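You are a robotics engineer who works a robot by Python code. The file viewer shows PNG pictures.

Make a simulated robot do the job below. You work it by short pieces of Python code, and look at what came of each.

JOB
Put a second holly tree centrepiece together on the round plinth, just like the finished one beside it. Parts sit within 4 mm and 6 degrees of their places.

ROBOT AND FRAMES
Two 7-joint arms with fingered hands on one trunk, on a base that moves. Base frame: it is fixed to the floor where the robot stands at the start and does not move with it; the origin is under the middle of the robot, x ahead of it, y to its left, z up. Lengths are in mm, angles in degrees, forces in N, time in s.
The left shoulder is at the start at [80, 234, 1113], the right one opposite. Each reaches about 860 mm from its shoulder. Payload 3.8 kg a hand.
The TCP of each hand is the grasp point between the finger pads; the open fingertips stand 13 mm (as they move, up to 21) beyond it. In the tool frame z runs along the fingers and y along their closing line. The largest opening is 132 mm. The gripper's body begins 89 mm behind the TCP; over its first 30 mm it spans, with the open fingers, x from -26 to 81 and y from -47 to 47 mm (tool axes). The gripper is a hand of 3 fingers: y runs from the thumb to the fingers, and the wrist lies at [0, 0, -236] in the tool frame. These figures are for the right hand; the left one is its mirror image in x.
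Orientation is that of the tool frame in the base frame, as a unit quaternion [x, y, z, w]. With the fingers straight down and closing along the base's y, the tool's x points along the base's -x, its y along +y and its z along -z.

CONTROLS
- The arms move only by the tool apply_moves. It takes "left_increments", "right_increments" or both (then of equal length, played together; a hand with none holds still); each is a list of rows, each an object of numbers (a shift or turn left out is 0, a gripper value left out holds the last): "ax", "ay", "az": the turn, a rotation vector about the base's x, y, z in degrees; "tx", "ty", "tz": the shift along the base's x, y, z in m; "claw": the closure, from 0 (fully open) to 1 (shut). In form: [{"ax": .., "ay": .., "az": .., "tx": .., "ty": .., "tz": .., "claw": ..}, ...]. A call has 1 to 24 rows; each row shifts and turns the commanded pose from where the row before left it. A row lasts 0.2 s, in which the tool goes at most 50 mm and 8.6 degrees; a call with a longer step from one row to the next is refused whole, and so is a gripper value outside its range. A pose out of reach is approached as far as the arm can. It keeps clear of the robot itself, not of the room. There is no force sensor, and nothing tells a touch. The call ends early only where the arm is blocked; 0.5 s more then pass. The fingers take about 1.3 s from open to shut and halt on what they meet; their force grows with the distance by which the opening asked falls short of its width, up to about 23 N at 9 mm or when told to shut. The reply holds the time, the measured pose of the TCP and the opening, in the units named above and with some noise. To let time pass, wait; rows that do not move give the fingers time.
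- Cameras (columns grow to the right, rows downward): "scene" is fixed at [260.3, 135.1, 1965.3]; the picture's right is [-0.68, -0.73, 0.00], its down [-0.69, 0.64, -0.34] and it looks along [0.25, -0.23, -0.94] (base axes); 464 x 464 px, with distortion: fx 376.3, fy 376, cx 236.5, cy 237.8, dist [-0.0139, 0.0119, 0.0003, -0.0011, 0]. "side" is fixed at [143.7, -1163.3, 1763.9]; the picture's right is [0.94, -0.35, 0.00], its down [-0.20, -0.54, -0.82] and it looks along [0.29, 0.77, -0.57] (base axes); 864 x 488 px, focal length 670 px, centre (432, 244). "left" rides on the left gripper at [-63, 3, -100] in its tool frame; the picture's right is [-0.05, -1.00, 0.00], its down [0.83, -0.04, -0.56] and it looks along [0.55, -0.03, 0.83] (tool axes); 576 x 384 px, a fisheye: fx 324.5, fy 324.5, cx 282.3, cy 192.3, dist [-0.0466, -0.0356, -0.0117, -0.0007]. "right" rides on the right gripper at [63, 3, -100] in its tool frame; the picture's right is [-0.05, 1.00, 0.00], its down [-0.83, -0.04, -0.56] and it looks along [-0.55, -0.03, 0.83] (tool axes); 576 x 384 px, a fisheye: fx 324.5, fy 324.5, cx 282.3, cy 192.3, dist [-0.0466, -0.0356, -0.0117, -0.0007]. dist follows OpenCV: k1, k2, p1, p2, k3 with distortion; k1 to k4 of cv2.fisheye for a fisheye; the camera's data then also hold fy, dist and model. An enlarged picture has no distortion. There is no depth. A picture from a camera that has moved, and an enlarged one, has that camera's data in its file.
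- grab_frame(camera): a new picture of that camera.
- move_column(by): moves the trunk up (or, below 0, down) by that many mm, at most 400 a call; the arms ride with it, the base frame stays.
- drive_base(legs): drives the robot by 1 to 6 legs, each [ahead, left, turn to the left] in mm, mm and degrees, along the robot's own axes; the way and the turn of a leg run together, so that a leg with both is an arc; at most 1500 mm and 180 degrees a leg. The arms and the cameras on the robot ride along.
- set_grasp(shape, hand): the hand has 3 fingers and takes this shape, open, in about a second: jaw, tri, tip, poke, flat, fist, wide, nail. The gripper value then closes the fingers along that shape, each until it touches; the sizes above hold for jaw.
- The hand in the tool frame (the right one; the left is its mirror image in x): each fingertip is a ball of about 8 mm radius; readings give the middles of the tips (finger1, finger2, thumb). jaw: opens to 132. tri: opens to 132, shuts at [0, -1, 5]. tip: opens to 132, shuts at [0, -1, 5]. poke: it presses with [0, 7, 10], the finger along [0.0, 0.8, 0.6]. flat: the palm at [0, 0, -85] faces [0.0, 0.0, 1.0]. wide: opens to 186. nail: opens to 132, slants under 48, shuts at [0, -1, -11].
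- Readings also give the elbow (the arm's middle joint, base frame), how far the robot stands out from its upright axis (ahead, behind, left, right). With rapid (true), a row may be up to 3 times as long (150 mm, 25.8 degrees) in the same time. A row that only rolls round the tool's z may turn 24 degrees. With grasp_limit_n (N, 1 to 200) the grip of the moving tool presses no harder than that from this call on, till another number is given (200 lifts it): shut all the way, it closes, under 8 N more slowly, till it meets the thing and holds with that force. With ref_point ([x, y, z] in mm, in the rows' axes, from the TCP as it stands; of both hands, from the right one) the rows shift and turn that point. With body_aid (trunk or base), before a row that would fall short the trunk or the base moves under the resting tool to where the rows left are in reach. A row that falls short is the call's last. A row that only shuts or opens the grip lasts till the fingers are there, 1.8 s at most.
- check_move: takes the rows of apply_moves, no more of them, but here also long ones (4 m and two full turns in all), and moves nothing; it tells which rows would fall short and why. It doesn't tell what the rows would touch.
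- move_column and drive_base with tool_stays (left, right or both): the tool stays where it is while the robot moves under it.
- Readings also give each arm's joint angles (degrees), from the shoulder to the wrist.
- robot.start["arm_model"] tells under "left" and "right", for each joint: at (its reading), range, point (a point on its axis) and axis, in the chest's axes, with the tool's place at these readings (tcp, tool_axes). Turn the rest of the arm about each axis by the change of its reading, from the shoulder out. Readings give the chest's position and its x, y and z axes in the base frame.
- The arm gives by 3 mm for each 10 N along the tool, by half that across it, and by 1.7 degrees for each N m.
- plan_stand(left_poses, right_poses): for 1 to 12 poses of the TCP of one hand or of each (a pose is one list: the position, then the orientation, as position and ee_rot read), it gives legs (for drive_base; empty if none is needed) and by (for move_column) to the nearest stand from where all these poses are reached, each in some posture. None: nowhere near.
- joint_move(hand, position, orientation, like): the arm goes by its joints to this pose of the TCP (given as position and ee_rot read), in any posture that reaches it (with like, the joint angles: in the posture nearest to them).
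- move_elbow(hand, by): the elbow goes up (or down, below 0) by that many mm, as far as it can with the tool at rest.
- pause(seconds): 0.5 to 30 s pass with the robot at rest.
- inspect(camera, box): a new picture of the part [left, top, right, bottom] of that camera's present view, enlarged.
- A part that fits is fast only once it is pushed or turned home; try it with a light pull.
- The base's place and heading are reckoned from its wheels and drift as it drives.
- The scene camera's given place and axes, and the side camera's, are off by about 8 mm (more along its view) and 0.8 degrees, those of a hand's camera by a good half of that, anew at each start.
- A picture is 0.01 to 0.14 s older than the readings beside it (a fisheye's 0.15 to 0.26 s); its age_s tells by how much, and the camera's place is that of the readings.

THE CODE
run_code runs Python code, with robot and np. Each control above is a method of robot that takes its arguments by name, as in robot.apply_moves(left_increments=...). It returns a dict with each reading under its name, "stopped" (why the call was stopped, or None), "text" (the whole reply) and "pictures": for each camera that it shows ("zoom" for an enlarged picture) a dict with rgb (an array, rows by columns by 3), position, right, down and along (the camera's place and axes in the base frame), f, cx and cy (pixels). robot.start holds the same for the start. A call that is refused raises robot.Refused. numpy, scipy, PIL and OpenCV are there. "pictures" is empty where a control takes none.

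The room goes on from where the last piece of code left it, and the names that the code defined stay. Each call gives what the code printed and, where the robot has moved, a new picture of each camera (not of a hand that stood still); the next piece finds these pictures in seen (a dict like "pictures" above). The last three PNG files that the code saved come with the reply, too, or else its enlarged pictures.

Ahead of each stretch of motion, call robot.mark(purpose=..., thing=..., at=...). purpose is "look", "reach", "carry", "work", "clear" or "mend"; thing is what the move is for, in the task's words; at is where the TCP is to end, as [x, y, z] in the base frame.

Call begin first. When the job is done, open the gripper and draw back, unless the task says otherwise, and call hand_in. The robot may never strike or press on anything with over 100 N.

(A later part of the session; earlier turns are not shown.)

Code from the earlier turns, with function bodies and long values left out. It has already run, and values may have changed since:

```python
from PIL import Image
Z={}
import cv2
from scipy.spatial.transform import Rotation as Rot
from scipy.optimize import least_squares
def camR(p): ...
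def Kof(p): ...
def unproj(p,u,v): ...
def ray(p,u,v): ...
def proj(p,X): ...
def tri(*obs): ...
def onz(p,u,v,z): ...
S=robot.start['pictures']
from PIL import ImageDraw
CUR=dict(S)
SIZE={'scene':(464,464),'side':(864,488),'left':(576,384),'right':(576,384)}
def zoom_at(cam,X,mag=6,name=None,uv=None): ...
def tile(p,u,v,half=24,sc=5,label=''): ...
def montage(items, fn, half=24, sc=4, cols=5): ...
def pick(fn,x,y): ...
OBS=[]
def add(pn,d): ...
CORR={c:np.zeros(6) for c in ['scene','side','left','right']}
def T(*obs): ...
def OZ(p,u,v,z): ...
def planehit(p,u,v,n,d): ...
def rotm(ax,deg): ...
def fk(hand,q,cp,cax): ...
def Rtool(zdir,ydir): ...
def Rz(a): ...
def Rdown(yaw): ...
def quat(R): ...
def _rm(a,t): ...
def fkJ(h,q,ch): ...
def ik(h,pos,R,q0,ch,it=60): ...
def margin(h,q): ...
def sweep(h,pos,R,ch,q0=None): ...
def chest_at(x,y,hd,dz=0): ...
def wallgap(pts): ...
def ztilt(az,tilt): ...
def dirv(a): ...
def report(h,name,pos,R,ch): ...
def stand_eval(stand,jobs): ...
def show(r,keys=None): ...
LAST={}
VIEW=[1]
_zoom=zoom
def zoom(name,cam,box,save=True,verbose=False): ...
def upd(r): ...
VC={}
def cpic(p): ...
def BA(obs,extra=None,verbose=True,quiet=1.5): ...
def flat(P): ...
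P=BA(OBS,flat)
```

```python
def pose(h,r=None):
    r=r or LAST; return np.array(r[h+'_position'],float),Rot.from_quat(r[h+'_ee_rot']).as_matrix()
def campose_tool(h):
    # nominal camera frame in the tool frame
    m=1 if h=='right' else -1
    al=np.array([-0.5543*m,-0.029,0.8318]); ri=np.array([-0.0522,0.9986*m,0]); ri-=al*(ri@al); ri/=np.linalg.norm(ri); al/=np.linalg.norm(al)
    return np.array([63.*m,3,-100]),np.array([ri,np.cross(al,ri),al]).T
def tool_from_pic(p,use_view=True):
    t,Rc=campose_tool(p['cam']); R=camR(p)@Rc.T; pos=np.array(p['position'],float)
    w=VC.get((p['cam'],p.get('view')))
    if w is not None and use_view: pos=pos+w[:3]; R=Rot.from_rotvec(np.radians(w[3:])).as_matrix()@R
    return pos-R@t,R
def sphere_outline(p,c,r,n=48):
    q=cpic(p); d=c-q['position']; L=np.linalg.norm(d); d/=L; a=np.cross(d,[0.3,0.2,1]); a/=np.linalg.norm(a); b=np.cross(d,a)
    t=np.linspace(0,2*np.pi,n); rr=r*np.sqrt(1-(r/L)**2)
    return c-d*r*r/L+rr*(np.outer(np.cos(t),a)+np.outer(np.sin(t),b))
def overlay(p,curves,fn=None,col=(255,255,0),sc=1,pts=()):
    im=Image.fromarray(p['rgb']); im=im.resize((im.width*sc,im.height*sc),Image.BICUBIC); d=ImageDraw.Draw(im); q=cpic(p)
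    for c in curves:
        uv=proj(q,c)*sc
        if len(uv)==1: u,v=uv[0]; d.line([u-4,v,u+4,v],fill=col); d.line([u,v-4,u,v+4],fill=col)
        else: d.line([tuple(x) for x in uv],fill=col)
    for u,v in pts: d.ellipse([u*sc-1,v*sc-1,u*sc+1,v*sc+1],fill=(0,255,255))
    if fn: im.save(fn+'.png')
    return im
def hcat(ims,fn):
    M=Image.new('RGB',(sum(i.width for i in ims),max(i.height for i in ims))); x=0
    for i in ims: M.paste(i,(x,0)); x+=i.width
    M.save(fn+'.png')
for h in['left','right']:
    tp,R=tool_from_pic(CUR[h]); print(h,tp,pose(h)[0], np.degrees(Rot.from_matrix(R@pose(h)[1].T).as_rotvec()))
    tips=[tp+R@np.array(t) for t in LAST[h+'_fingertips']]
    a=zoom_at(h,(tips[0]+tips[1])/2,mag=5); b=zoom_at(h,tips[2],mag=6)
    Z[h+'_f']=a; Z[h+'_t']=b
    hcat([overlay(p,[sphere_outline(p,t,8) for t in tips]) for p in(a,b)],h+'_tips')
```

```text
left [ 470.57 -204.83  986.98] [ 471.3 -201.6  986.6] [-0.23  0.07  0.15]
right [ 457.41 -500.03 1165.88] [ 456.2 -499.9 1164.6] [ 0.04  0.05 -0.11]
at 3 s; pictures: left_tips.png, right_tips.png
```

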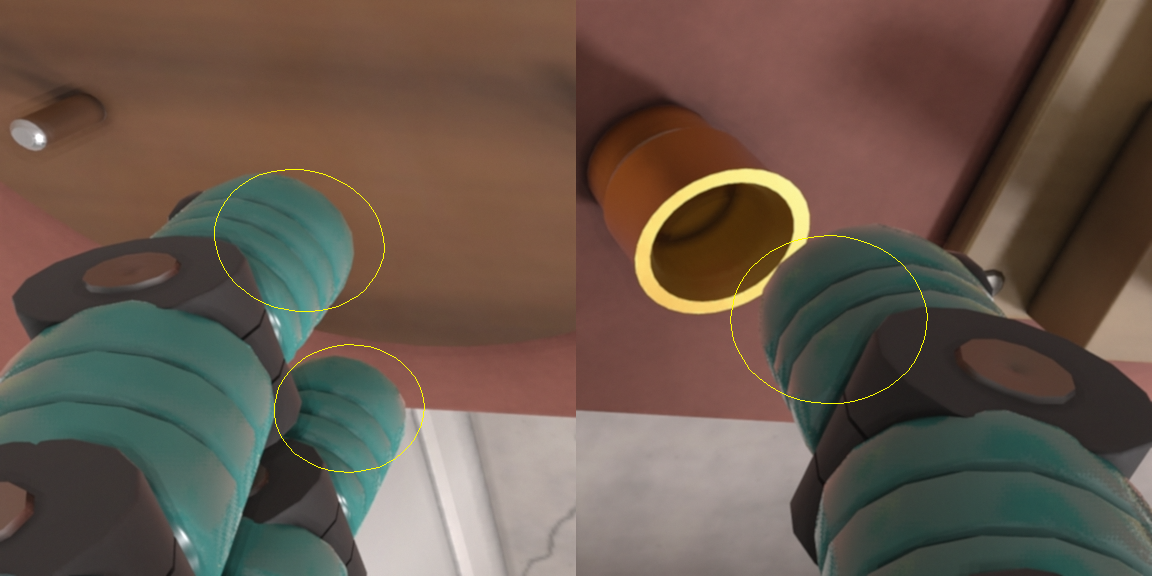

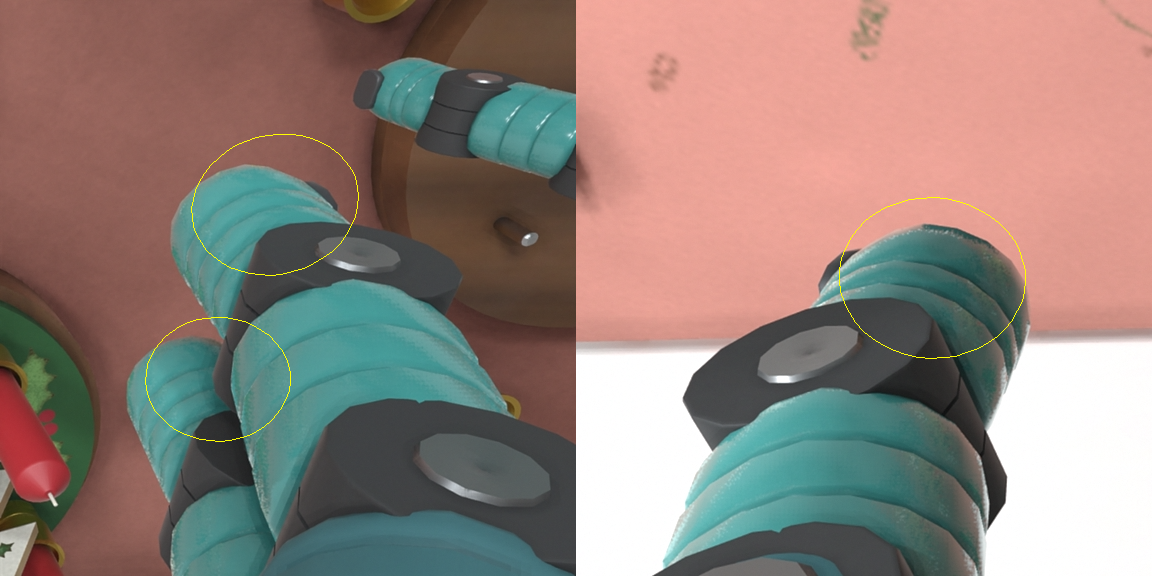

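```python
def tips_world(h,r=None,tp=None):
    p,R=pose(h,r); r=r or LAST
    if tp is not None: p=tp
    return [p+R@np.array(t) for t in r[h+'_fingertips']]
ims=[]
for h in['left','right']:
    tw=tips_world(h)
    for cam,i in[('side',2),('side',0),('scene',0)]:
        p=zoom_at(cam,tw[i]); Z[f'{h}_{cam}{i}']=p
        im=overlay(p,[sphere_outline(p,t,8) for t in tw],sc=2); u,v=proj(cpic(p),tw[i])[0]*2
        ims.append(im.crop((int(u-150),int(v-200),int(u+150),int(v+120))))
hcat(ims[:3],'fx_left'); hcat(ims[3:],'fx_right')
r=robot.check_move(left_increments=[dict(tx=0.0)],right_increments=[dict(tx=0.0)]); print(r['text'])
print(np.array(tips_world('left')),np.array(tips_world('right')))
for h in['left','right']: print(fk(h,LAST[h+'_joint angles'],LAST['chest position'],LAST['chest axes'])[0])
```

```text
every row is in reach
left fingertips at the last pose, as now bent (base frame): [[479.0, -129.0, 982.0], [455.0, -131.0, 982.0], [477.0, -279.0, 983.0]]
right fingertips at the last pose, as now bent (base frame): [[441.0, -428.0, 1159.0], [465.0, -427.0, 1159.0], [463.0, -576.0, 1160.0]]
[[ 478.01 -127.28  981.35]
 [ 455.22 -128.19  982.05]
 [ 476.02 -276.04  983.35]] [[ 438.8  -427.02 1160.05]
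 [ 463.11 -424.77 1159.75]
 [ 460.87 -575.77 1161.05]]
[ 471.26 -203.18  986.29]
[ 457.09 -500.65 1163.6 ]
at 3 s; pictures: scene, side, fx_left.png, fx_right.png
```

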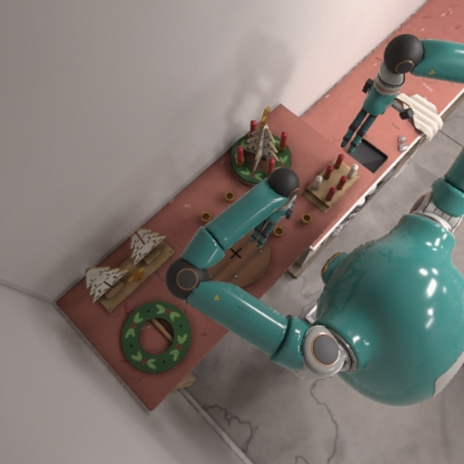

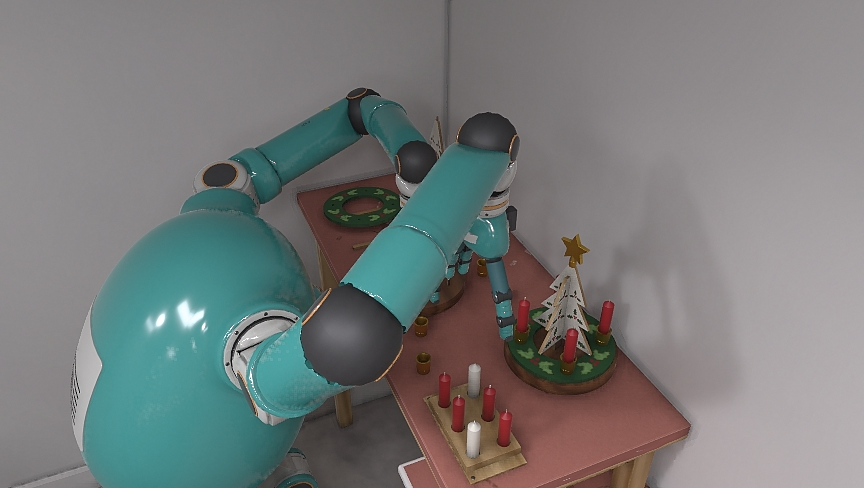

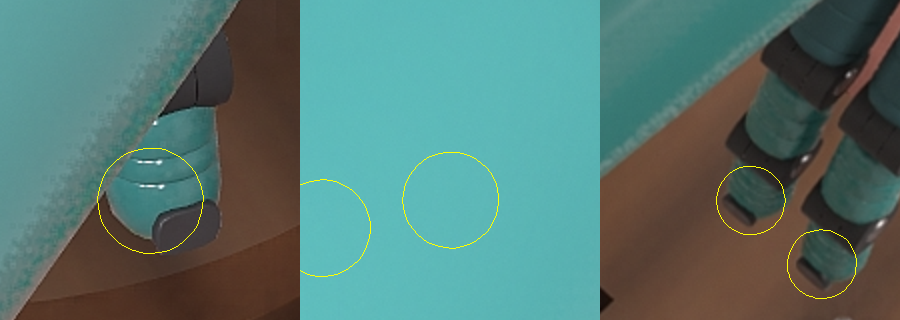

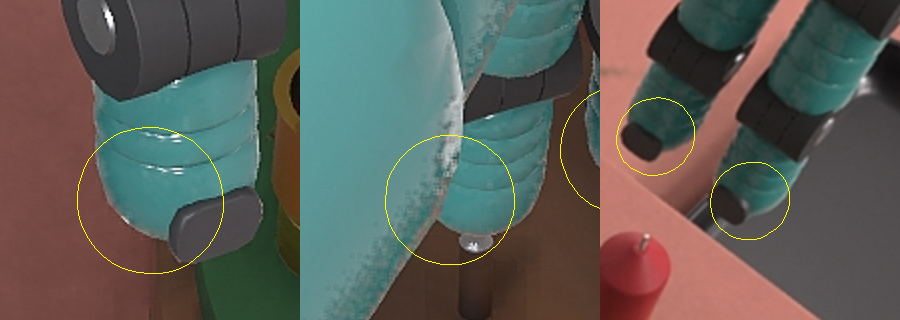

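```python
def cm_tips(h,n=4,rows=None):
    acc=[]
    for k in range(n):
        d=(k-(n-1)/2)/n
        r=robot.check_move(**{h+'_increments':[dict(tx=d/1000,ty=d/1000,tz=d/1000)]})
        acc.append(np.array(r[h+' fingertips at the last pose, as now bent (base frame)'])-d)
    return np.mean(acc,0)
TW={}
for h in['left','right']:
    TW[h]=cm_tips(h,8); p,R=pose(h); print(h); print(TW[h]); print((TW[h]-p)@R)
print(TW['left']-cm_tips('left',8))
def teal(rgb):
    a=rgb.astype(float); return (np.minimum(a[...,1],a[...,2]*1.1)-a[...,0])/(a.sum(-1)/3+10)
ims=[Image.fromarray(np.clip(teal(Z[n]['rgb'])*300+128,0,255).astype(np.uint8)) for n in['left_f','left_t','right_f','right_t']]
hcat([i.resize((288,288)) for i in ims],'teal')
```

```text
left
[[ 478.5  -129.38  982.25]
 [ 454.5  -131.    982.25]
 [ 476.75 -278.88  983.25]]
[[-11.95  71.58   4.49]
 [ 12.1   71.55   4.49]
 [ -0.34 -77.47   3.2 ]]
right
[[ 440.62 -428.5  1159.25]
 [ 464.5  -426.88 1159.25]
 [ 462.62 -576.25 1160.12]]
[[ 10.68  72.3    5.21]
 [-13.25  72.3    5.2 ]
 [ -1.22 -76.6    4.63]]
[[0. 0. 0.]
 [0. 0. 0.]
 [0. 0. 0.]]
at 3 s; pictures: scene, side, teal.png
```

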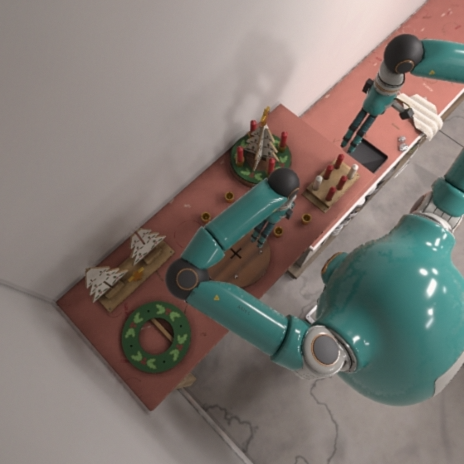

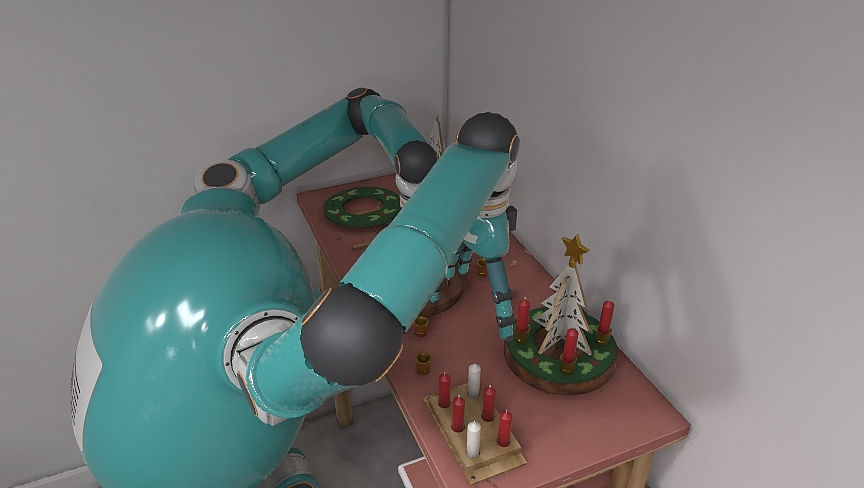

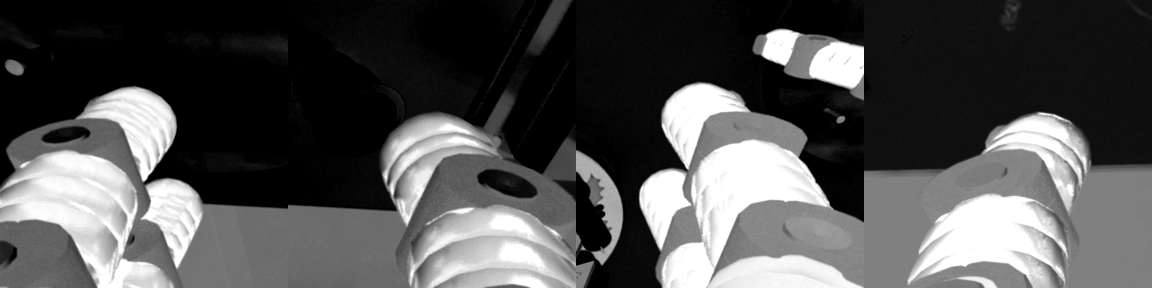

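```python
from scipy.ndimage import map_coordinates, gaussian_filter
NOMT={'right':np.array([[12,74,5],[-12,74,5],[0,-75,4.]]),'left':np.array([[-12,74,5],[12,74,5],[0,-75,4.]])}
TOOL={}  # (hand,view) -> (pos,R) best estimate
def reg_view(h,pos=None):
    p=CUR[h]; t,Rc=campose_tool(h); R1=camR(p)@Rc.T; R2=pose(h)[1]
    R=Rot.from_matrix([R1,R2]).mean().as_matrix()
    TOOL[(h,p['view'])]=(pos,R); return pos,R
for h in['left','right']:
    R=reg_view(h)[1]; pos=(TW[h]-NOMT[h]@R.T).mean(0); reg_view(h,pos); print(h,pos)
def rawpose(p):
    k=(p['cam'],p.get('view'))
    if k in TOOL:
        tp,R=TOOL[k]; t,Rc=campose_tool(p['cam']); return tp+R@t,R@Rc
    return np.array(p['position'],float),camR(p)
def cpic(p):
    c=CORR[p['cam']]; q=dict(p); pos,R=rawpose(p)
    R2=R@Rot.from_rotvec(np.radians(c[3:])).as_matrix(); pos=pos+R@c[:3]
    w=VC.get((p['cam'],p.get('view')))
    if w is not None: pos=pos+w[:3]; R2=Rot.from_rotvec(np.radians(w[3:])).as_matrix()@R2
    q['position']=pos; q['right'],q['down'],q['along']=R2.T
    return q
SIL=[]  # (hand, tip index, pic, u, v)
def sil(h,i,name,c,angs,rmax=140,thr=0.12):
    p=Z[name]; t=gaussian_filter(teal(p['rgb']),1); out=[]
    for a in angs:
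        rr=np.arange(20,rmax,.5); u=c[0]+rr*np.cos(np.radians(a)); v=c[1]-rr*np.sin(np.radians(a))
        k=np.argmax(map_coordinates(t,[v-.5,u-.5],order=1)<thr); out.append((u[k],v[k])); SIL.append((h,i,p,u[k],v[k]))
    return out
o=[sil('left',0,'left_f',(290,230),[-15,10,35,60,85],thr=0.0)+sil('left',1,'left_f',(355,405),[10,35,60,85],thr=0.0),
sil('left',2,'left_t',(255,285),[195,170,120,95],thr=-0.05),
sil('right',0,'right_f',(235,215),[195,170,145,120,95],thr=0.0)+sil('right',1,'right_f',(180,385),[195,170,145,120],thr=0.0),
sil('right',2,'right_t',(395,280),[-15,10,35,60,85],thr=-0.1)]
hcat([overlay(Z[n],[],pts=pp).crop((100,120,500,500)) for n,pp in zip(['left_f','left_t','right_f','right_t'],o)],'sil')
def silres(h,c,delta,rad=8.):
    t,Rc=campose_tool(h); pos=t+Rc@c[:3]; R=Rc@Rot.from_rotvec(np.radians(c[3:])).as_matrix(); r=[]
    for hh,i,p,u,v in SIL:
        if hh!=h: continue
        d=R@unproj(p,u,v); X=NOMT[h][i]-[0,0,delta]-pos; r.append(np.linalg.norm(X-d*(d@X))-rad)
    return np.array(r)
for delta in[0,2]:
  for h in['left','right']:
    s=least_squares(lambda x:silres(h,np.r_[x,CORR[h][3:]],delta),CORR[h][:3]); print(h,delta,s.x,'tool',campose_tool(h)[1]@s.x,s.fun.round(1))
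```

```text
left [ 471.56 -204.03  987.25]
right [ 457.54 -501.48 1164.24]
left 0 [ 0.55 -3.85  7.6 ] tool [ 0.98 -0.6   8.46] [ 0.2  0.  -0.1 -0.3 -0.4 -0.1  0.1  0.2  0.2 -0.3 -0.1  0.1  0.4]
right 0 [ 0.37 -1.55 -1.63] tool [ 2.18  0.48 -0.5 ] [ 0.   0.  -0.1 -0.2 -0.3 -0.1  0.2  0.1  0.2 -0.  -0.2 -0.3  0.3  0.3]
left 2 [ 0.55 -2.74  5.94] tool [ 0.98 -0.6   6.46] [ 0.2  0.  -0.1 -0.3 -0.4 -0.1  0.1  0.2  0.2 -0.3 -0.1  0.1  0.4]
right 2 [ 0.37 -0.44 -3.3 ] tool [ 2.18  0.48 -2.5 ] [ 0.   0.  -0.1 -0.2 -0.3 -0.1  0.2  0.1  0.2 -0.  -0.2 -0.3  0.3  0.3]
at 3 s; pictures: sil.png
```

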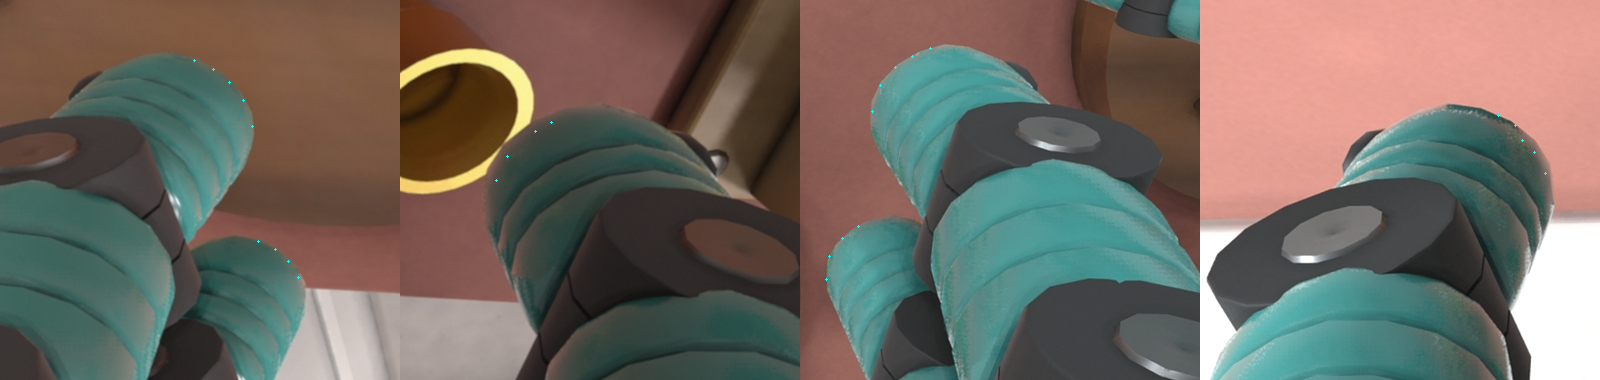

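```python
SIL[:]=[s for s in SIL if s[1]!=2]
for u,v in[(186,305),(190,280),(205,260),(235,240)]: SIL.append(('left',2,Z['left_t'],u,v))
for u,v in[(454,315),(448,285),(435,262),(405,238)]: SIL.append(('right',2,Z['right_t'],u,v))
DELTA=[1.]
def BA(obs,extra=None,verbose=True,quiet=2):
    names=[n for n in dict.fromkeys(o[0] for o in obs) if len({(o[1]['cam'],o[1]['view'] if o[1]['cam'] in('left','right') else 0) for o in obs if o[0]==n})>1]
    X0=np.array([tri(*[(cpic(p),u,v) for k,p,u,v in obs if k==n])[0] for n in names])
    cams=list(CORR); ob=[o for o in obs if o[0] in names]
    views=list(dict.fromkeys((p['cam'],p['view']) for k,p,u,v in ob if p['cam'] in('left','right')))
    I=np.array([names.index(o[0]) for o in ob]); Ci=np.array([cams.index(o[1]['cam']) for o in ob])
    Vi=np.array([views.index((o[1]['cam'],o[1]['view'])) if o[1]['cam'] in('left','right') else len(views) for o in ob])
    Rs=np.array([rawpose(o[1])[1] for o in ob]); Ps=np.array([rawpose(o[1])[0] for o in ob],float)
    D=np.array([unproj(o[1],o[2],o[3]) for o in ob]); D=D[:,:2]/D[:,2:]; F=np.array([min(o[1]['f'],900) if o[1]['cam'] in('left','right') else o[1]['f'] for o in ob])
    sig=np.array([[8,8,14,.8,.8,.8],[8,8,14,.8,.8,.8],[4,4,7,.45,.45,.45],[4,4,7,.45,.45,.45]])
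    sv=np.array([[15,15,1.2,.15,.15,1.5] if v==0 else [.5,.5,.5,.1,.1,.1] for c,v in views]); nv=len(views)
    def f(x):
        c=x[:24].reshape(4,6); w=np.vstack([x[24:24+6*nv].reshape(-1,6),np.zeros(6)]); X=x[24+6*nv:-1].reshape(-1,3)
        Rc=Rot.from_rotvec(np.radians(c[:,3:])).as_matrix()[Ci]; Rw=Rot.from_rotvec(np.radians(w[:,3:])).as_matrix()[Vi]
        pos=Ps+np.einsum('nij,nj->ni',Rs,c[Ci,:3])+w[Vi,:3]; R=Rw@Rs@Rc
        v=np.einsum('ni,nij->nj',X[I]-pos,R); r=(v[:,:2]/v[:,2:]-D)*F[:,None]
        return np.concatenate([r.ravel(),(c/sig).ravel(),(w[:-1]/sv).ravel(),extra(dict(zip(names,X))) if extra else [],silres('left',c[2],x[-1])/.8,silres('right',c[3],x[-1])/.8,[(x[-1]-1)/1]])
    x0=np.concatenate([CORR[k] for k in cams]+[VC.get(v,np.zeros(6)) for v in views]+[X0.ravel(),DELTA])
    s=least_squares(f,x0,loss='soft_l1',f_scale=2.5,x_scale='jac',max_nfev=40)
    for i,k in enumerate(cams): CORR[k]=s.x[6*i:6*i+6]
    for i,k in enumerate(views): VC[k]=s.x[24+6*i:30+6*i]
    DELTA[0]=s.x[-1]
    P=dict(zip(names,s.x[24+6*nv:-1].reshape(-1,3)))
    if verbose:
        for k in cams: print(k,CORR[k])
        for k in views: print(k,VC[k])
        r=np.linalg.norm(s.fun[:2*len(ob)].reshape(-1,2),axis=1)
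        print('delta',DELTA,'rms',np.sqrt((r**2).mean()).round(2),[(o[0],o[1]['cam'],o[1]['view'],round(float(r[j]),1)) for j,o in enumerate(ob) if r[j]>quiet])
    return P
P=BA(OBS,flat)
print(silres('left',CORR['left'],DELTA[0]),silres('right',CORR['right'],DELTA[0]))
for n in['pinA','pinB','pinC','pinD','xm_p','cup1','cup2','cup3','cup4','R1','R2','R5','R6','h1','h2','h3','h4','peg','rk1']: print(n,P[n])
ims=[]
for h,cam,i in[('left','side',2),('left','scene',0),('right','side',2),('right','side',0),('right','scene',0)]:
    p=Z[f'{h}_{cam}{i}']; tw=TW[h]
    im=overlay(p,[sphere_outline(p,t,8) for t in tw],sc=2); u,v=proj(cpic(p),tw[i])[0]*2
    ims.append(im.crop((int(u-150),int(v-200),int(u+150),int(v+120))))
hcat(ims,'fx')
```

```text
scene [  2.16  12.   -19.08   0.13  -0.21   0.59]
side [-7.06 -9.12 10.05 -0.24  0.23  0.19]
left [ 1.17 -3.14  5.83  0.06  0.07  0.28]
right [ 0.31 -0.56 -2.49 -0.04 -0.37 -0.03]
('right', 0) [-4.58  2.48 -1.02  0.05 -0.13  0.23]
('left', 1) [-0.15  0.03  0.22  0.    0.02  0.01]
('right', 1) [ 0.21 -0.09 -0.08 -0.04  0.05 -0.03]
delta [np.float64(1.0705896826393855)] rms 0.67 [('rl1', 'scene', 0, 2.3)]
[ 0.24  0.   -0.17 -0.36 -0.46 -0.2  -0.05 -0.01  0.01 -0.53 -0.03  0.1   0.22] [ 0.33  0.17 -0.1  -0.39 -0.54  0.32  0.45  0.22  0.09  0.25  0.12  0.18  0.27]
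pinA [ 560.59 -136.2   902.22]
pinB [556.23 -30.27 902.21]
pinC [ 454.71 -140.81  902.21]
pinD [450.18 -34.63 902.24]
xm_p [482.9  -83.73 886.88]
cup1 [656.76 -99.95 894.49]
cup2 [ 658.37 -202.21  894.5 ]
cup3 [ 466.16 -230.16  894.52]
cup4 [ 436.21 -324.46  894.51]
R1 [ 435.37 -430.06  959.69]
R2 [ 437.89 -485.08  959.74]
R5 [ 492.95 -482.73  959.72]
R6 [ 495.35 -537.55  959.79]
h1 [553.63 218.5  878.97]
h2 [512.42 316.08 872.51]
h3 [414.69 274.81 875.29]
h4 [455.89 177.34 881.94]
peg [ 684.45  251.06 1079.7 ]
rk1 [642.83  45.26 868.07]
at 3 s; pictures: fx.png
```

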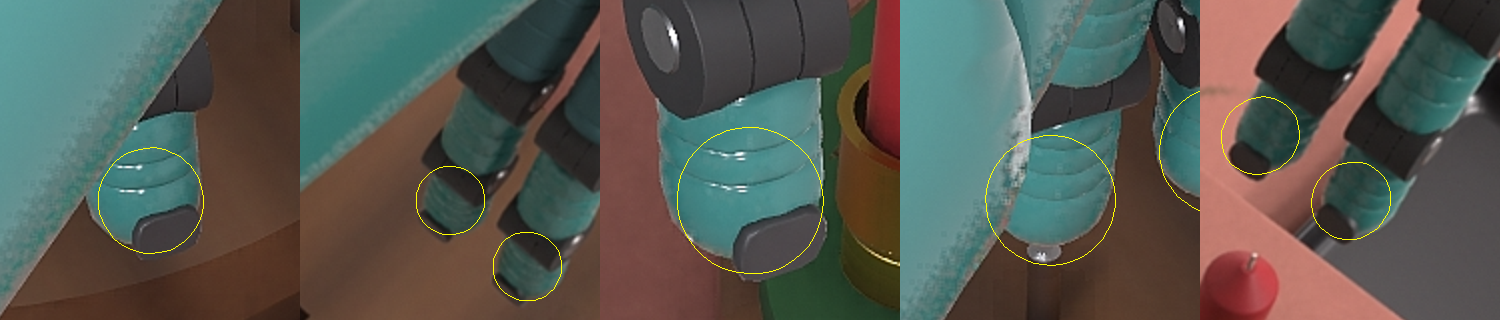

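```python
def projq(q,X):
    c=(X-q['position'])@np.array([q['right'],q['down'],q['along']]).T
    if q.get('model'): return proj(q,X)
    return c[:,:2]/c[:,2:]*q['f']+[q['cx'],q['cy']]
def smooth(p):
    if '_s' not in p: p['_s']=gaussian_filter(np.sqrt(p['rgb'].astype(float)*255),(1,1,0))
    return p['_s']
def find_edges(p,uv,n,w,mingrad=2.0,feat=None):
    s=np.arange(-w-1,w+1.01,.5); pts=uv[:,None,:]+s[None,:,None]*n[:,None,:]; im=smooth(p)
    prof=np.stack([map_coordinates(im[...,c],[pts[...,1]-.5,pts[...,0]-.5],order=1,mode='nearest') for c in range(3)],-1)
    if feat is None: g=np.linalg.norm(prof[:,2:]-prof[:,:-2],axis=-1)
    else: f=feat(prof); g=f[:,2:]-f[:,:-2]
    s=s[1:-1]; k=np.argmax(g*(1-.3*(s/w)**2),1); ii=np.arange(len(k)); kk=np.clip(k,1,len(s)-2)
    a,b,c=g[ii,kk-1],g[ii,kk],g[ii,kk+1]; den=a-2*b+c; off=np.where(den<-1e-9,(a-c)/(2*np.minimum(den,-1e-9)),0).clip(-1,1)
    H,W=im.shape[:2]
    ok=(k==kk)&(b>mingrad)&(uv[:,0]>3)&(uv[:,0]<W-3)&(uv[:,1]>3)&(uv[:,1]<H-3)
    return uv+(s[kk]+.5*off)[:,None]*n,ok
def circ(c,R,r,a0=0,a1=360,n=60):
    t=np.radians(np.linspace(a0,a1,n,endpoint=(a1-a0)<360)); X=c+r*(np.outer(np.cos(t),R[:,0])+np.outer(np.sin(t),R[:,1]))
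    return X,np.outer(-np.sin(t),R[:,0])+np.outer(np.cos(t),R[:,1])
def seg(a,b,n=12,m=.1):
    a,b=np.array(a,float),np.array(b,float); t=np.linspace(m,1-m,n); return a+np.outer(t,b-a),np.tile((b-a)/np.linalg.norm(b-a),(n,1))
def fit_edges(model,x0,sig,ws=(8,4,2.5),fn=None,extra=None,sc=1,verbose=True,maskf=None):
    # model(x)-> list of (pic, X, T[, feat]); pic may be a dict of 'q' (posed) and 'p' (raw)
    x=np.array(x0,float); x0=x.copy(); sig=np.array(sig,float); cache={}
    def Q(p):
        if 'q' in p: return p['q']
        if id(p) not in cache: cache[id(p)]=cpic(p)
        return cache[id(p)]
    for w in ws:
        ob=[]
        for it in model(x):
            p,X,Tn=it[:3]; q=Q(p); raw=p.get('p',p); uv=projq(q,X); t=projq(q,X+.2*Tn)-uv; t/=np.linalg.norm(t,axis=1)[:,None]; n=np.c_[t[:,1],-t[:,0]]
            e,ok=find_edges(raw,uv,n,w,feat=it[3] if len(it)>3 else None)
            if maskf: ok&=maskf(raw,e)
            ob.append((e,n,ok))
        def f(x):
            r=[(((projq(Q(it[0]),it[1])-e)*n).sum(1))[ok] for it,(e,n,ok) in zip(model(x),ob)]
            return np.concatenate(r+[(x-x0)/sig*2]+([np.ravel(extra(x))] if extra else []))
        s=least_squares(f,x,loss='cauchy',f_scale=max(.7,w/4),x_scale=np.minimum(sig,1),max_nfev=30); x=s.x
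    nn=sum(o[2].sum() for o in ob); r=s.fun[:nn]
    sd=np.sqrt(np.diag(np.linalg.pinv(s.jac.T@s.jac)))
    if verbose: print('n',nn,'inl',(abs(r)<1.2).mean().round(2),'med',np.median(abs(r)).round(2),'x',x,'sd',sd)
    if fn:
        ims={}
        for it,(e,n,ok) in zip(model(x),ob):
            raw=it[0].get('p',it[0])
            if id(raw) not in ims: im=Image.fromarray(raw['rgb']); ims[id(raw)]=im.resize((im.width*sc,im.height*sc),Image.BICUBIC)
            d=ImageDraw.Draw(ims[id(raw)]); uv=projq(Q(it[0]),it[1]); rr=abs(((uv-e)*n).sum(1))
            for (u,v),o,r_ in zip(uv*sc,ok,rr): d.ellipse([u-1,v-1,u+1,v+1],fill=(0,255,255) if o and r_<1.2 else (255,0,255))
        hcat(list(ims.values()),fn)
    return x
def RV(v): return Rot.from_rotvec(np.radians(v)).as_matrix()
H=np.array([P[k] for k in['h1','h2','h3','h4']]); c=H.mean(0); ex=H[0]-H[2]; ey=H[1]-H[3]
R0=Rtool(np.cross(ex,ey),ey); print(c,R0)
def ringm(x):
    cc=c+x[:3]; R=RV(x[3:6])@R0; ro,ri,th,rh=x[6:10]; o=[]
    for n in['t_ring','s_ring']:
        p=Z[n]; o+=[(p,*circ(cc,R,ro)),(p,*circ(cc,R,ri))]
        for a in range(4): o.append((p,*circ(cc+R@dirv(90*a)*75,R,rh,n=12)))
    o+=[(Z['s_ring'],*circ(cc-R[:,2]*th,R,ro,220,320,25)),(Z['s_ring'],*circ(cc-R[:,2]*th,R,ri,50,140,25))]
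    return o
x=fit_edges(ringm,[0,0,0,0,0,0,100,52,8,3.5],[2,2,2,1,1,1,5,5,3,1],fn='fit')
RING0=(c+x[:3],RV(x[3:6])@R0); print(RING0)
```

```text
[484.16 246.68 877.18] [[ 0.93  0.38  0.  ]
 [-0.38  0.92  0.07]
 [ 0.02 -0.06  1.  ]]
n 383 inl 0.96 med 0.14 x [-0.02  0.12 -0.31 -0.14 -0.16 -0.03 99.14 51.95  7.92  3.42] sd [0.05 0.07 0.07 0.05 0.06 0.06 0.07 0.05 0.09 0.06]
(array([484.13, 246.8 , 876.87]), array([[ 0.93,  0.38, -0.  ],
       [-0.38,  0.92,  0.07],
       [ 0.03, -0.06,  1.  ]]))
at 3 s; pictures: fit.png
```

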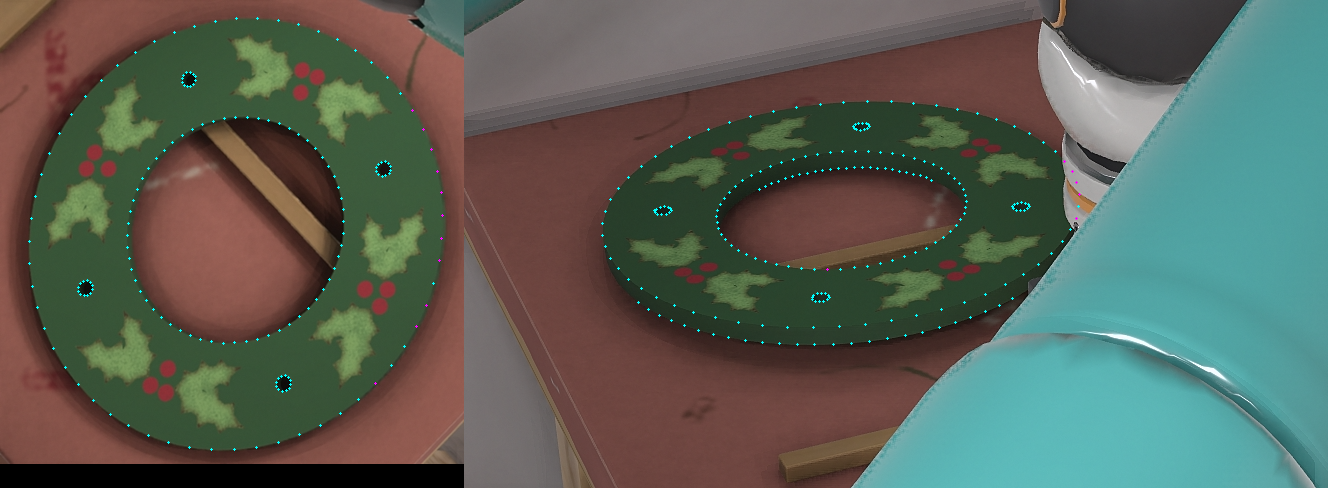

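```python
from scipy.interpolate import CubicSpline, PchipInterpolator
from scipy.spatial.transform import Slerp, RotationSpline
KEYT=' fingertips at the last pose, as now bent (base frame)'
r=robot.check_move(left_increments=[dict(ax=180)]); print(r['text'])
r=robot.check_move(left_increments=[dict(ay=20)]); print(r['text'])
def ringpt(ring,ang,r,dz=0): return ring[0]+ring[1]@(dirv(ang)*r+[0,0,dz])
print('stick edge',[OZ('t_ring',u,v,870).round(1) for u,v in[(225,121),(340,243),(202,128),(334,268)]])
```

```text
left hand would fall short: row 1 (row 1: the arm would meet the other arm; short by 0.0 mm and 132.0 degrees; another posture of the arm reaches the last pose; with body_aid the robot looks for a place from which the rows are in reach)
left fingertips at the last pose, as now bent (base frame): [[479.0, -279.0, 992.0], [455.0, -277.0, 992.0], [477.0, -129.0, 991.0]]
every row is in reach
left fingertips at the last pose, as now bent (base frame): [[476.0, -129.0, 980.0], [454.0, -131.0, 988.0], [475.0, -279.0, 982.0]]
stick edge [array([528.4, 219. , 870. ]), array([446.1, 215.4, 870. ]), array([533.5, 229.2, 870. ]), array([439.2, 224.9, 870. ])]
at 3 s; pictures: scene, side
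```

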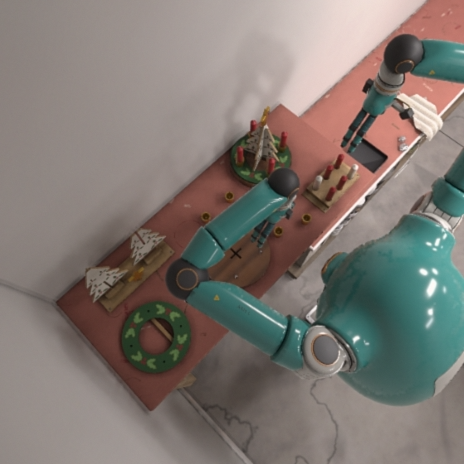

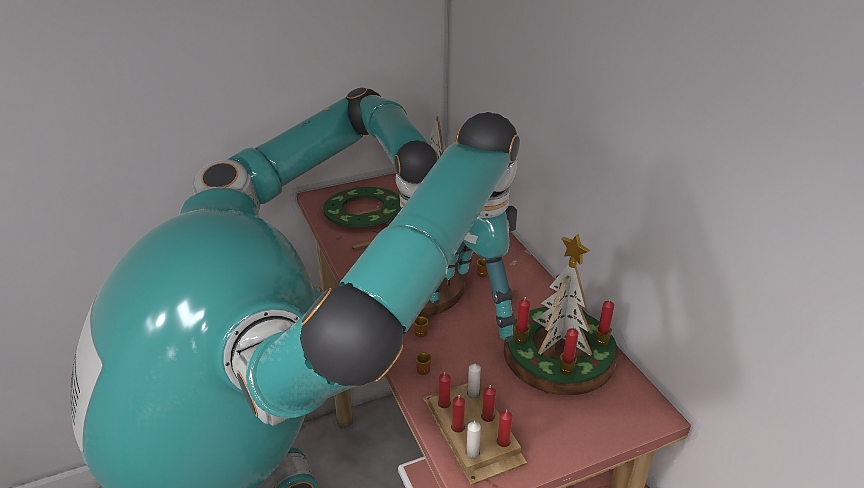

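```python
def cm(h,row): return np.array(robot.check_move(**{h+'_increments':[row]})[h+KEYT])
def state(h,n=2):
    acc={k:[] for k in'0xy'}
    for k in range(n):
        for j,(key,rot) in enumerate([('0',{}),('x',dict(ax=180)),('y',dict(ay=180))]):
            d=((k+j/3)/n-.5)
            acc[key].append(cm(h,dict(tx=d/1000,ty=d/1000,tz=d/1000,**rot))-d)
    A,Bx,By=[np.mean(acc[k],0) for k in'0xy']
    p=np.array([((A+By)/2)[:,0].mean(),((A+Bx)/2)[:,1].mean(),((2*A+Bx+By)/4)[:,2].mean()])
    return p,A
def chest(): return np.array(LAST['chest position']),np.array(LAST['chest axes']).T
def wallgap(pts): return min((393+0.042*(p[0]-380))-p[1]-58 for p in pts[3:6])
CMD={}; CLAW={'left':0.,'right':0.}
for h in['left','right']:
    p,A=state(h,3); print(h,p,(A-p)@TOOL[(h,1)][1]); CMD[h]=(p,TOOL[(h,1)][1])
def ease(n,a=.3):
    t=(np.arange(n)+.5)/n; v=np.minimum(1,np.minimum(t,1-t)/a+.12); return np.r_[0,np.cumsum(v)/v.sum()]
def plan(h,wps,vmax=40,wmax=7.5,n=None,claw=None,cspan=(0,1),start=None,nmin=2,blend=.5):
    # wps: list of (pos,R or None). Corners are rounded (quadratic blends). Returns list of (pos,R,claw)
    p0,R0=start or CMD[h]; Ps=[np.array(p0,float)]+[np.array(w[0],float) for w in wps]; Rs=[R0]
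    for w in wps: Rs.append(Rs[-1] if w[1] is None else w[1])
    m=len(Ps)-1; sl=Slerp(np.arange(m+1),Rot.from_matrix(Rs)); L=[np.linalg.norm(Ps[i+1]-Ps[i]) for i in range(m)]
    def lin(s): i=min(int(s),m-1); return Ps[i]+(Ps[i+1]-Ps[i])*(s-i)
    ss=np.linspace(0,m,200*m+1); X=np.array([lin(s) for s in ss])
    for i in range(1,m):
        rr=blend*min(L[i-1],L[i])
        if rr<1e-6: continue
        a,b=i-rr/L[i-1],i+rr/L[i]; k=(ss>=a)&(ss<=b); t=np.where(ss[k]<i,.5*(ss[k]-a)/(i-a),.5+.5*(ss[k]-i)/(b-i))[:,None]
        X[k]=(1-t)**2*lin(a)+2*t*(1-t)*Ps[i]+t**2*lin(b)
    RR=sl(ss); ang=np.degrees((RR[1:]*RR[:-1].inv()).magnitude()); cost=np.r_[0,np.cumsum(np.maximum(np.linalg.norm(np.diff(X,axis=0),axis=1)/vmax,ang/wmax)+1e-9)]
    if n is None:
        n=max(nmin,int(np.ceil(cost[-1])))
        while np.diff(ease(n,min(.3,2.5/n))).max()*cost[-1]>1.001: n+=1
    e=ease(n,min(.3,2.5/n))[1:]; sk=np.clip(np.interp(e*cost[-1],cost,ss),0,m); out=[]
    for k,s in enumerate(sk):
        c=None if claw is None else CLAW[h]+(claw-CLAW[h])*float(np.clip(((k+1)/n-cspan[0])/(cspan[1]-cspan[0]),0,1))
        out.append((np.array([np.interp(s,ss,X[:,j]) for j in range(3)]),sl(s).as_matrix(),c))
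    return out
def torows(h,path,start=None):
    p,R=start or CMD[h]; rows=[]
    for q,Rq,c in path:
        d=(q-p)/1000; a=np.degrees(Rot.from_matrix(Rq@R.T).as_rotvec())
        row=dict(tx=d[0],ty=d[1],tz=d[2],ax=a[0],ay=a[1],az=a[2]); row={k:round(float(v),6) for k,v in row.items()}
        if c is not None: row['claw']=round(float(c),4)
        rows.append(row); p,R=q,Rq
    return rows
def chk(**paths):
    r=robot.check_move(**{h+'_increments':torows(h,p) for h,p in paths.items()}); print([len(p) for p in paths.values()],r['text'].split('\n')[0][:400]); return r
def go(limit=None,**paths):
    n=max(len(p) for p in paths.values())
    for h in paths: paths[h]=paths[h]+[paths[h][-1]]*(n-len(paths[h]))
    kw={h+'_increments':torows(h,p) for h,p in paths.items()}
    if limit: kw['grasp_limit_n']=limit
    r=upd(robot.apply_moves(**kw))
    for h,p in paths.items():
        CMD[h]=(p[-1][0],p[-1][1])
        for x in p:
            if x[2] is not None: CLAW[h]=x[2]
        ps,A=state(h); TW[h]=A
        if h in r['pictures']: reg_view(h,ps)
        pr,Rr=pose(h)
        print(h,'cmd',CMD[h][0],'state-cmd',ps-CMD[h][0],'read-cmd',pr-CMD[h][0],'rot',np.degrees(Rot.from_matrix(Rr@CMD[h][1].T).as_rotvec()),'grip',LAST[h+'_grip_width'],'\n   q',LAST[h+'_joint angles'],'elbow',LAST[h+'_elbow'],'tips',((A-ps)@Rr).round(1).tolist())
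    print('t',r['clock'],'stopped',r['stopped'],'chest',r['chest position'],[l for l in r['text'].split('\n') if 'short' in l or 'block' in l])
    return r
def clawfor(w): return float(np.clip(1-w/132,0,1))
GA=-62.4
gpos=ringpt(RING0,GA,75.5,1.0); gR=Rtool(-RING0[1][:,2],-RING0[1]@dirv(GA)); print(gpos,gR)
hover=gpos-gR[:,2]*32
path=plan('left',[(hover+[0,-25,35],gR),(hover,gR)],claw=clawfor(60))
chk(left=path)
for q,Rq,c in path[-5:]: report('left',q.round(0),q,Rq,chest())
```

```text
left [ 471.61 -204.    987.25] [[-11.89  73.87   5.08]
 [ 12.14  74.15   5.1 ]
 [ -0.18 -75.02   4.07]]
right [ 457.56 -501.5  1164.19] [[ 12.13  73.98   4.93]
 [-11.93  74.04   4.95]
 [  0.07 -74.83   4.12]]
[491.28 171.89 883.14] [[-1.   -0.09  0.  ]
 [-0.09  0.99 -0.07]
 [ 0.   -0.07 -1.  ]]
[12] every row is in reach
   left [487.  71. 958.] margin 21 q [ 88.  93. -47. 123. -74.  93. -34.] elbow [ 279.  296. 1156.] ez 1065-1344 worst wall 34
   left [489. 110. 954.] margin 24 q [ 83.  98. -46. 120. -73.  91. -42.] elbow [ 251.  304. 1165.] ez 1054-1356 worst wall 23
   left [491. 148. 946.] margin 27 q [ 86. 104. -54. 117. -72.  87. -51.] elbow [ 227.  306. 1180.] ez 1046-1361 worst wall 16
   left [491. 167. 925.] margin 29 q [ 66. 103. -37. 115. -74.  85. -54.] elbow [ 220.  310. 1167.] ez 1056-1354 worst wall 12
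   left [491. 174. 915.] margin 30 q [ 64. 104. -38. 114. -74.  84. -56.] elbow [ 217.  311. 1167.] ez 1026-1349 worst wall 11
at 3 s; pictures: scene, side
```

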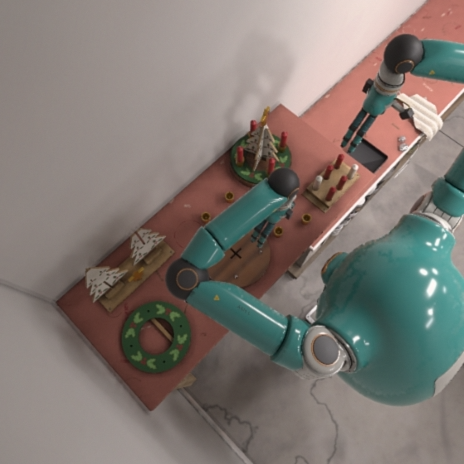

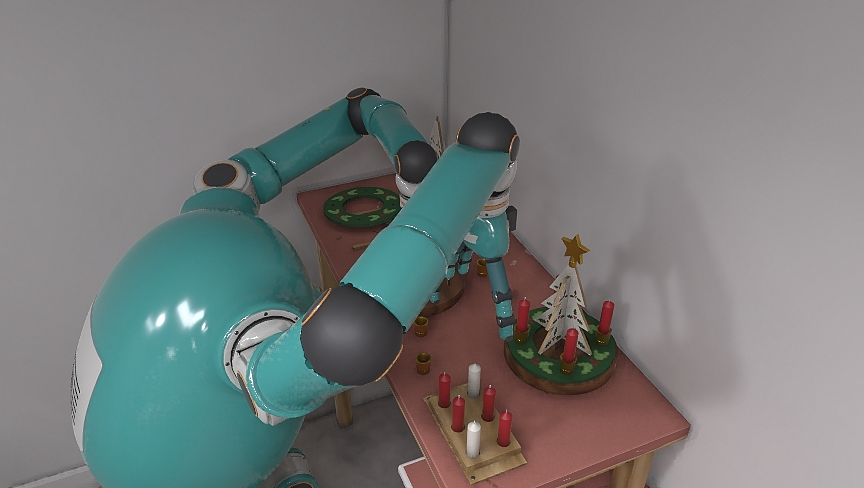

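```python
robot.mark(purpose='reach',thing='holly wreath ring',at=gpos.round(1).tolist())
r=go(left=path)
zoom('l2_ring','left',[60,0,420,300],verbose=True);
```

```text
left cmd [491.22 174.13 915.06] state-cmd [ 0.28 -0.21  0.15] read-cmd [-1.22  0.37  0.04] rot [-0.12  0.03  0.07] grip 54.6 
   q [87.5, 106.2, -63.7, 115.2, -73.1, 80.5, -56.8] elbow [216.1, 304.8, 1182.5] tips [[-12.2, 35.8, 4.8], [11.9, 36.1, 4.9], [0.1, -35.1, 4.0]]
t 5.8 stopped None chest [137.1, -241.3, 1099.0] []
l2_ring {'position': array([ 552.9,  190.8, 1015.2]), 'right': array([ 0.15, -0.99,  0.07]), 'down': array([-0.82, -0.08,  0.56]), 'along': array([-0.55, -0.14, -0.82]), 'f': 332.3, 'cx': 391.8, 'cy': 382.9, 'age_s': 0.217, 'rgb': (576, 576, 3), 'cam': 'left'}
at 6 s; pictures: scene, left, side, l2_ring.png
```

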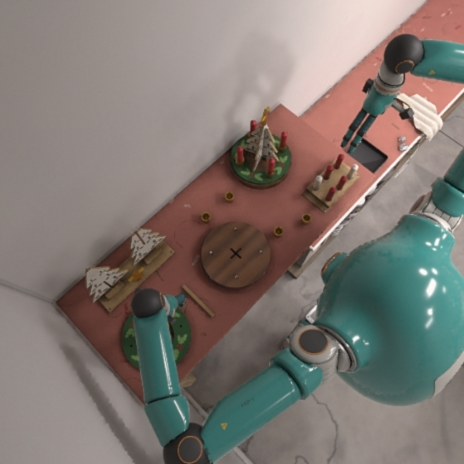

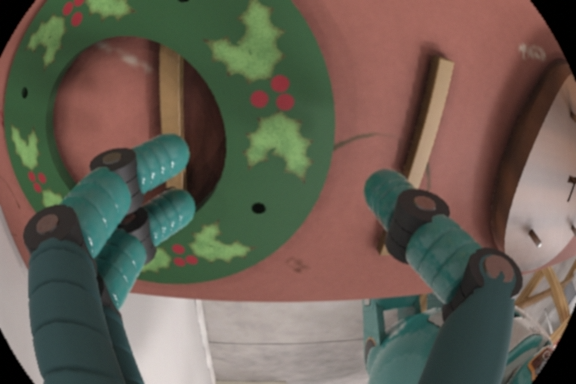

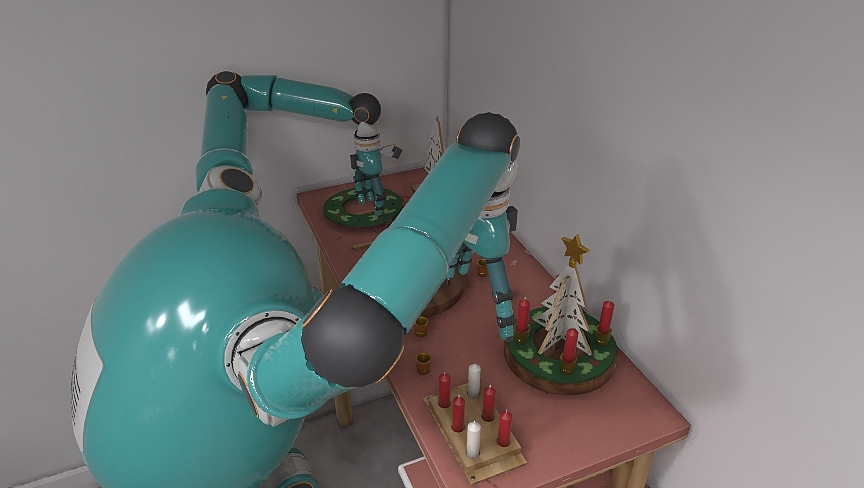

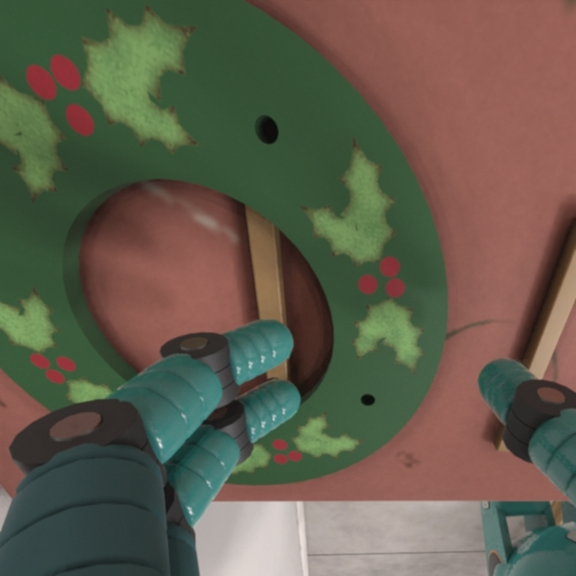

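```python
def notfinger(p,e):
    if '_m' not in p:
        a=gaussian_filter(p['rgb'].astype(float),(1.5,1.5,0)); t=(a[...,2]>a[...,0]*1.15)&(a[...,2]>a[...,1]*.82)
        p['_m']=cv2.dilate(t.astype(np.uint8),np.ones((9,9),np.uint8))>0
    H,W=p['_m'].shape; return ~p['_m'][np.clip(e[:,1].astype(int),0,H-1),np.clip(e[:,0].astype(int),0,W-1)]
def fit_ring(ring,pics,sig=(3,3,3,2,2,2),ws=(10,5,2.5),fn='fit',holes=True):
    c,R0=ring
    def m(x):
        cc=c+x[:3]; R=RV(x[3:6])@R0; o=[]
        for p in pics:
            o+=[(p,*circ(cc,R,99.1,n=120)),(p,*circ(cc,R,52,n=80))]
            if holes:
                for a in range(4): o.append((p,*circ(cc+R@dirv(90*a)*75,R,3.45,n=16)))
        return o
    x=fit_edges(m,np.zeros(6),sig,ws=ws,fn=fn,maskf=notfinger)
    return c+x[:3],RV(x[3:6])@R0
zoom('l2_ringb','left',[200,120,340,290]); zoom('t_plinth_b','scene',[197,215,274,292])
RING1=fit_ring(RING0,[Z['l2_ring'],Z['l2_ringb']]); print(RING1)
```

```text
n 211 inl 0.98 med 0.16 x [ 1.24 -0.02  0.19  0.31  0.03 -0.03] sd [0.05 0.03 0.07 0.06 0.08 0.06]
(array([485.38, 246.77, 877.06]), array([[ 0.93,  0.38, -0.  ],
       [-0.38,  0.92,  0.06],
       [ 0.03, -0.06,  1.  ]]))
at 6 s; pictures: l2_ringb.png, t_plinth_b.png, fit.png
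```

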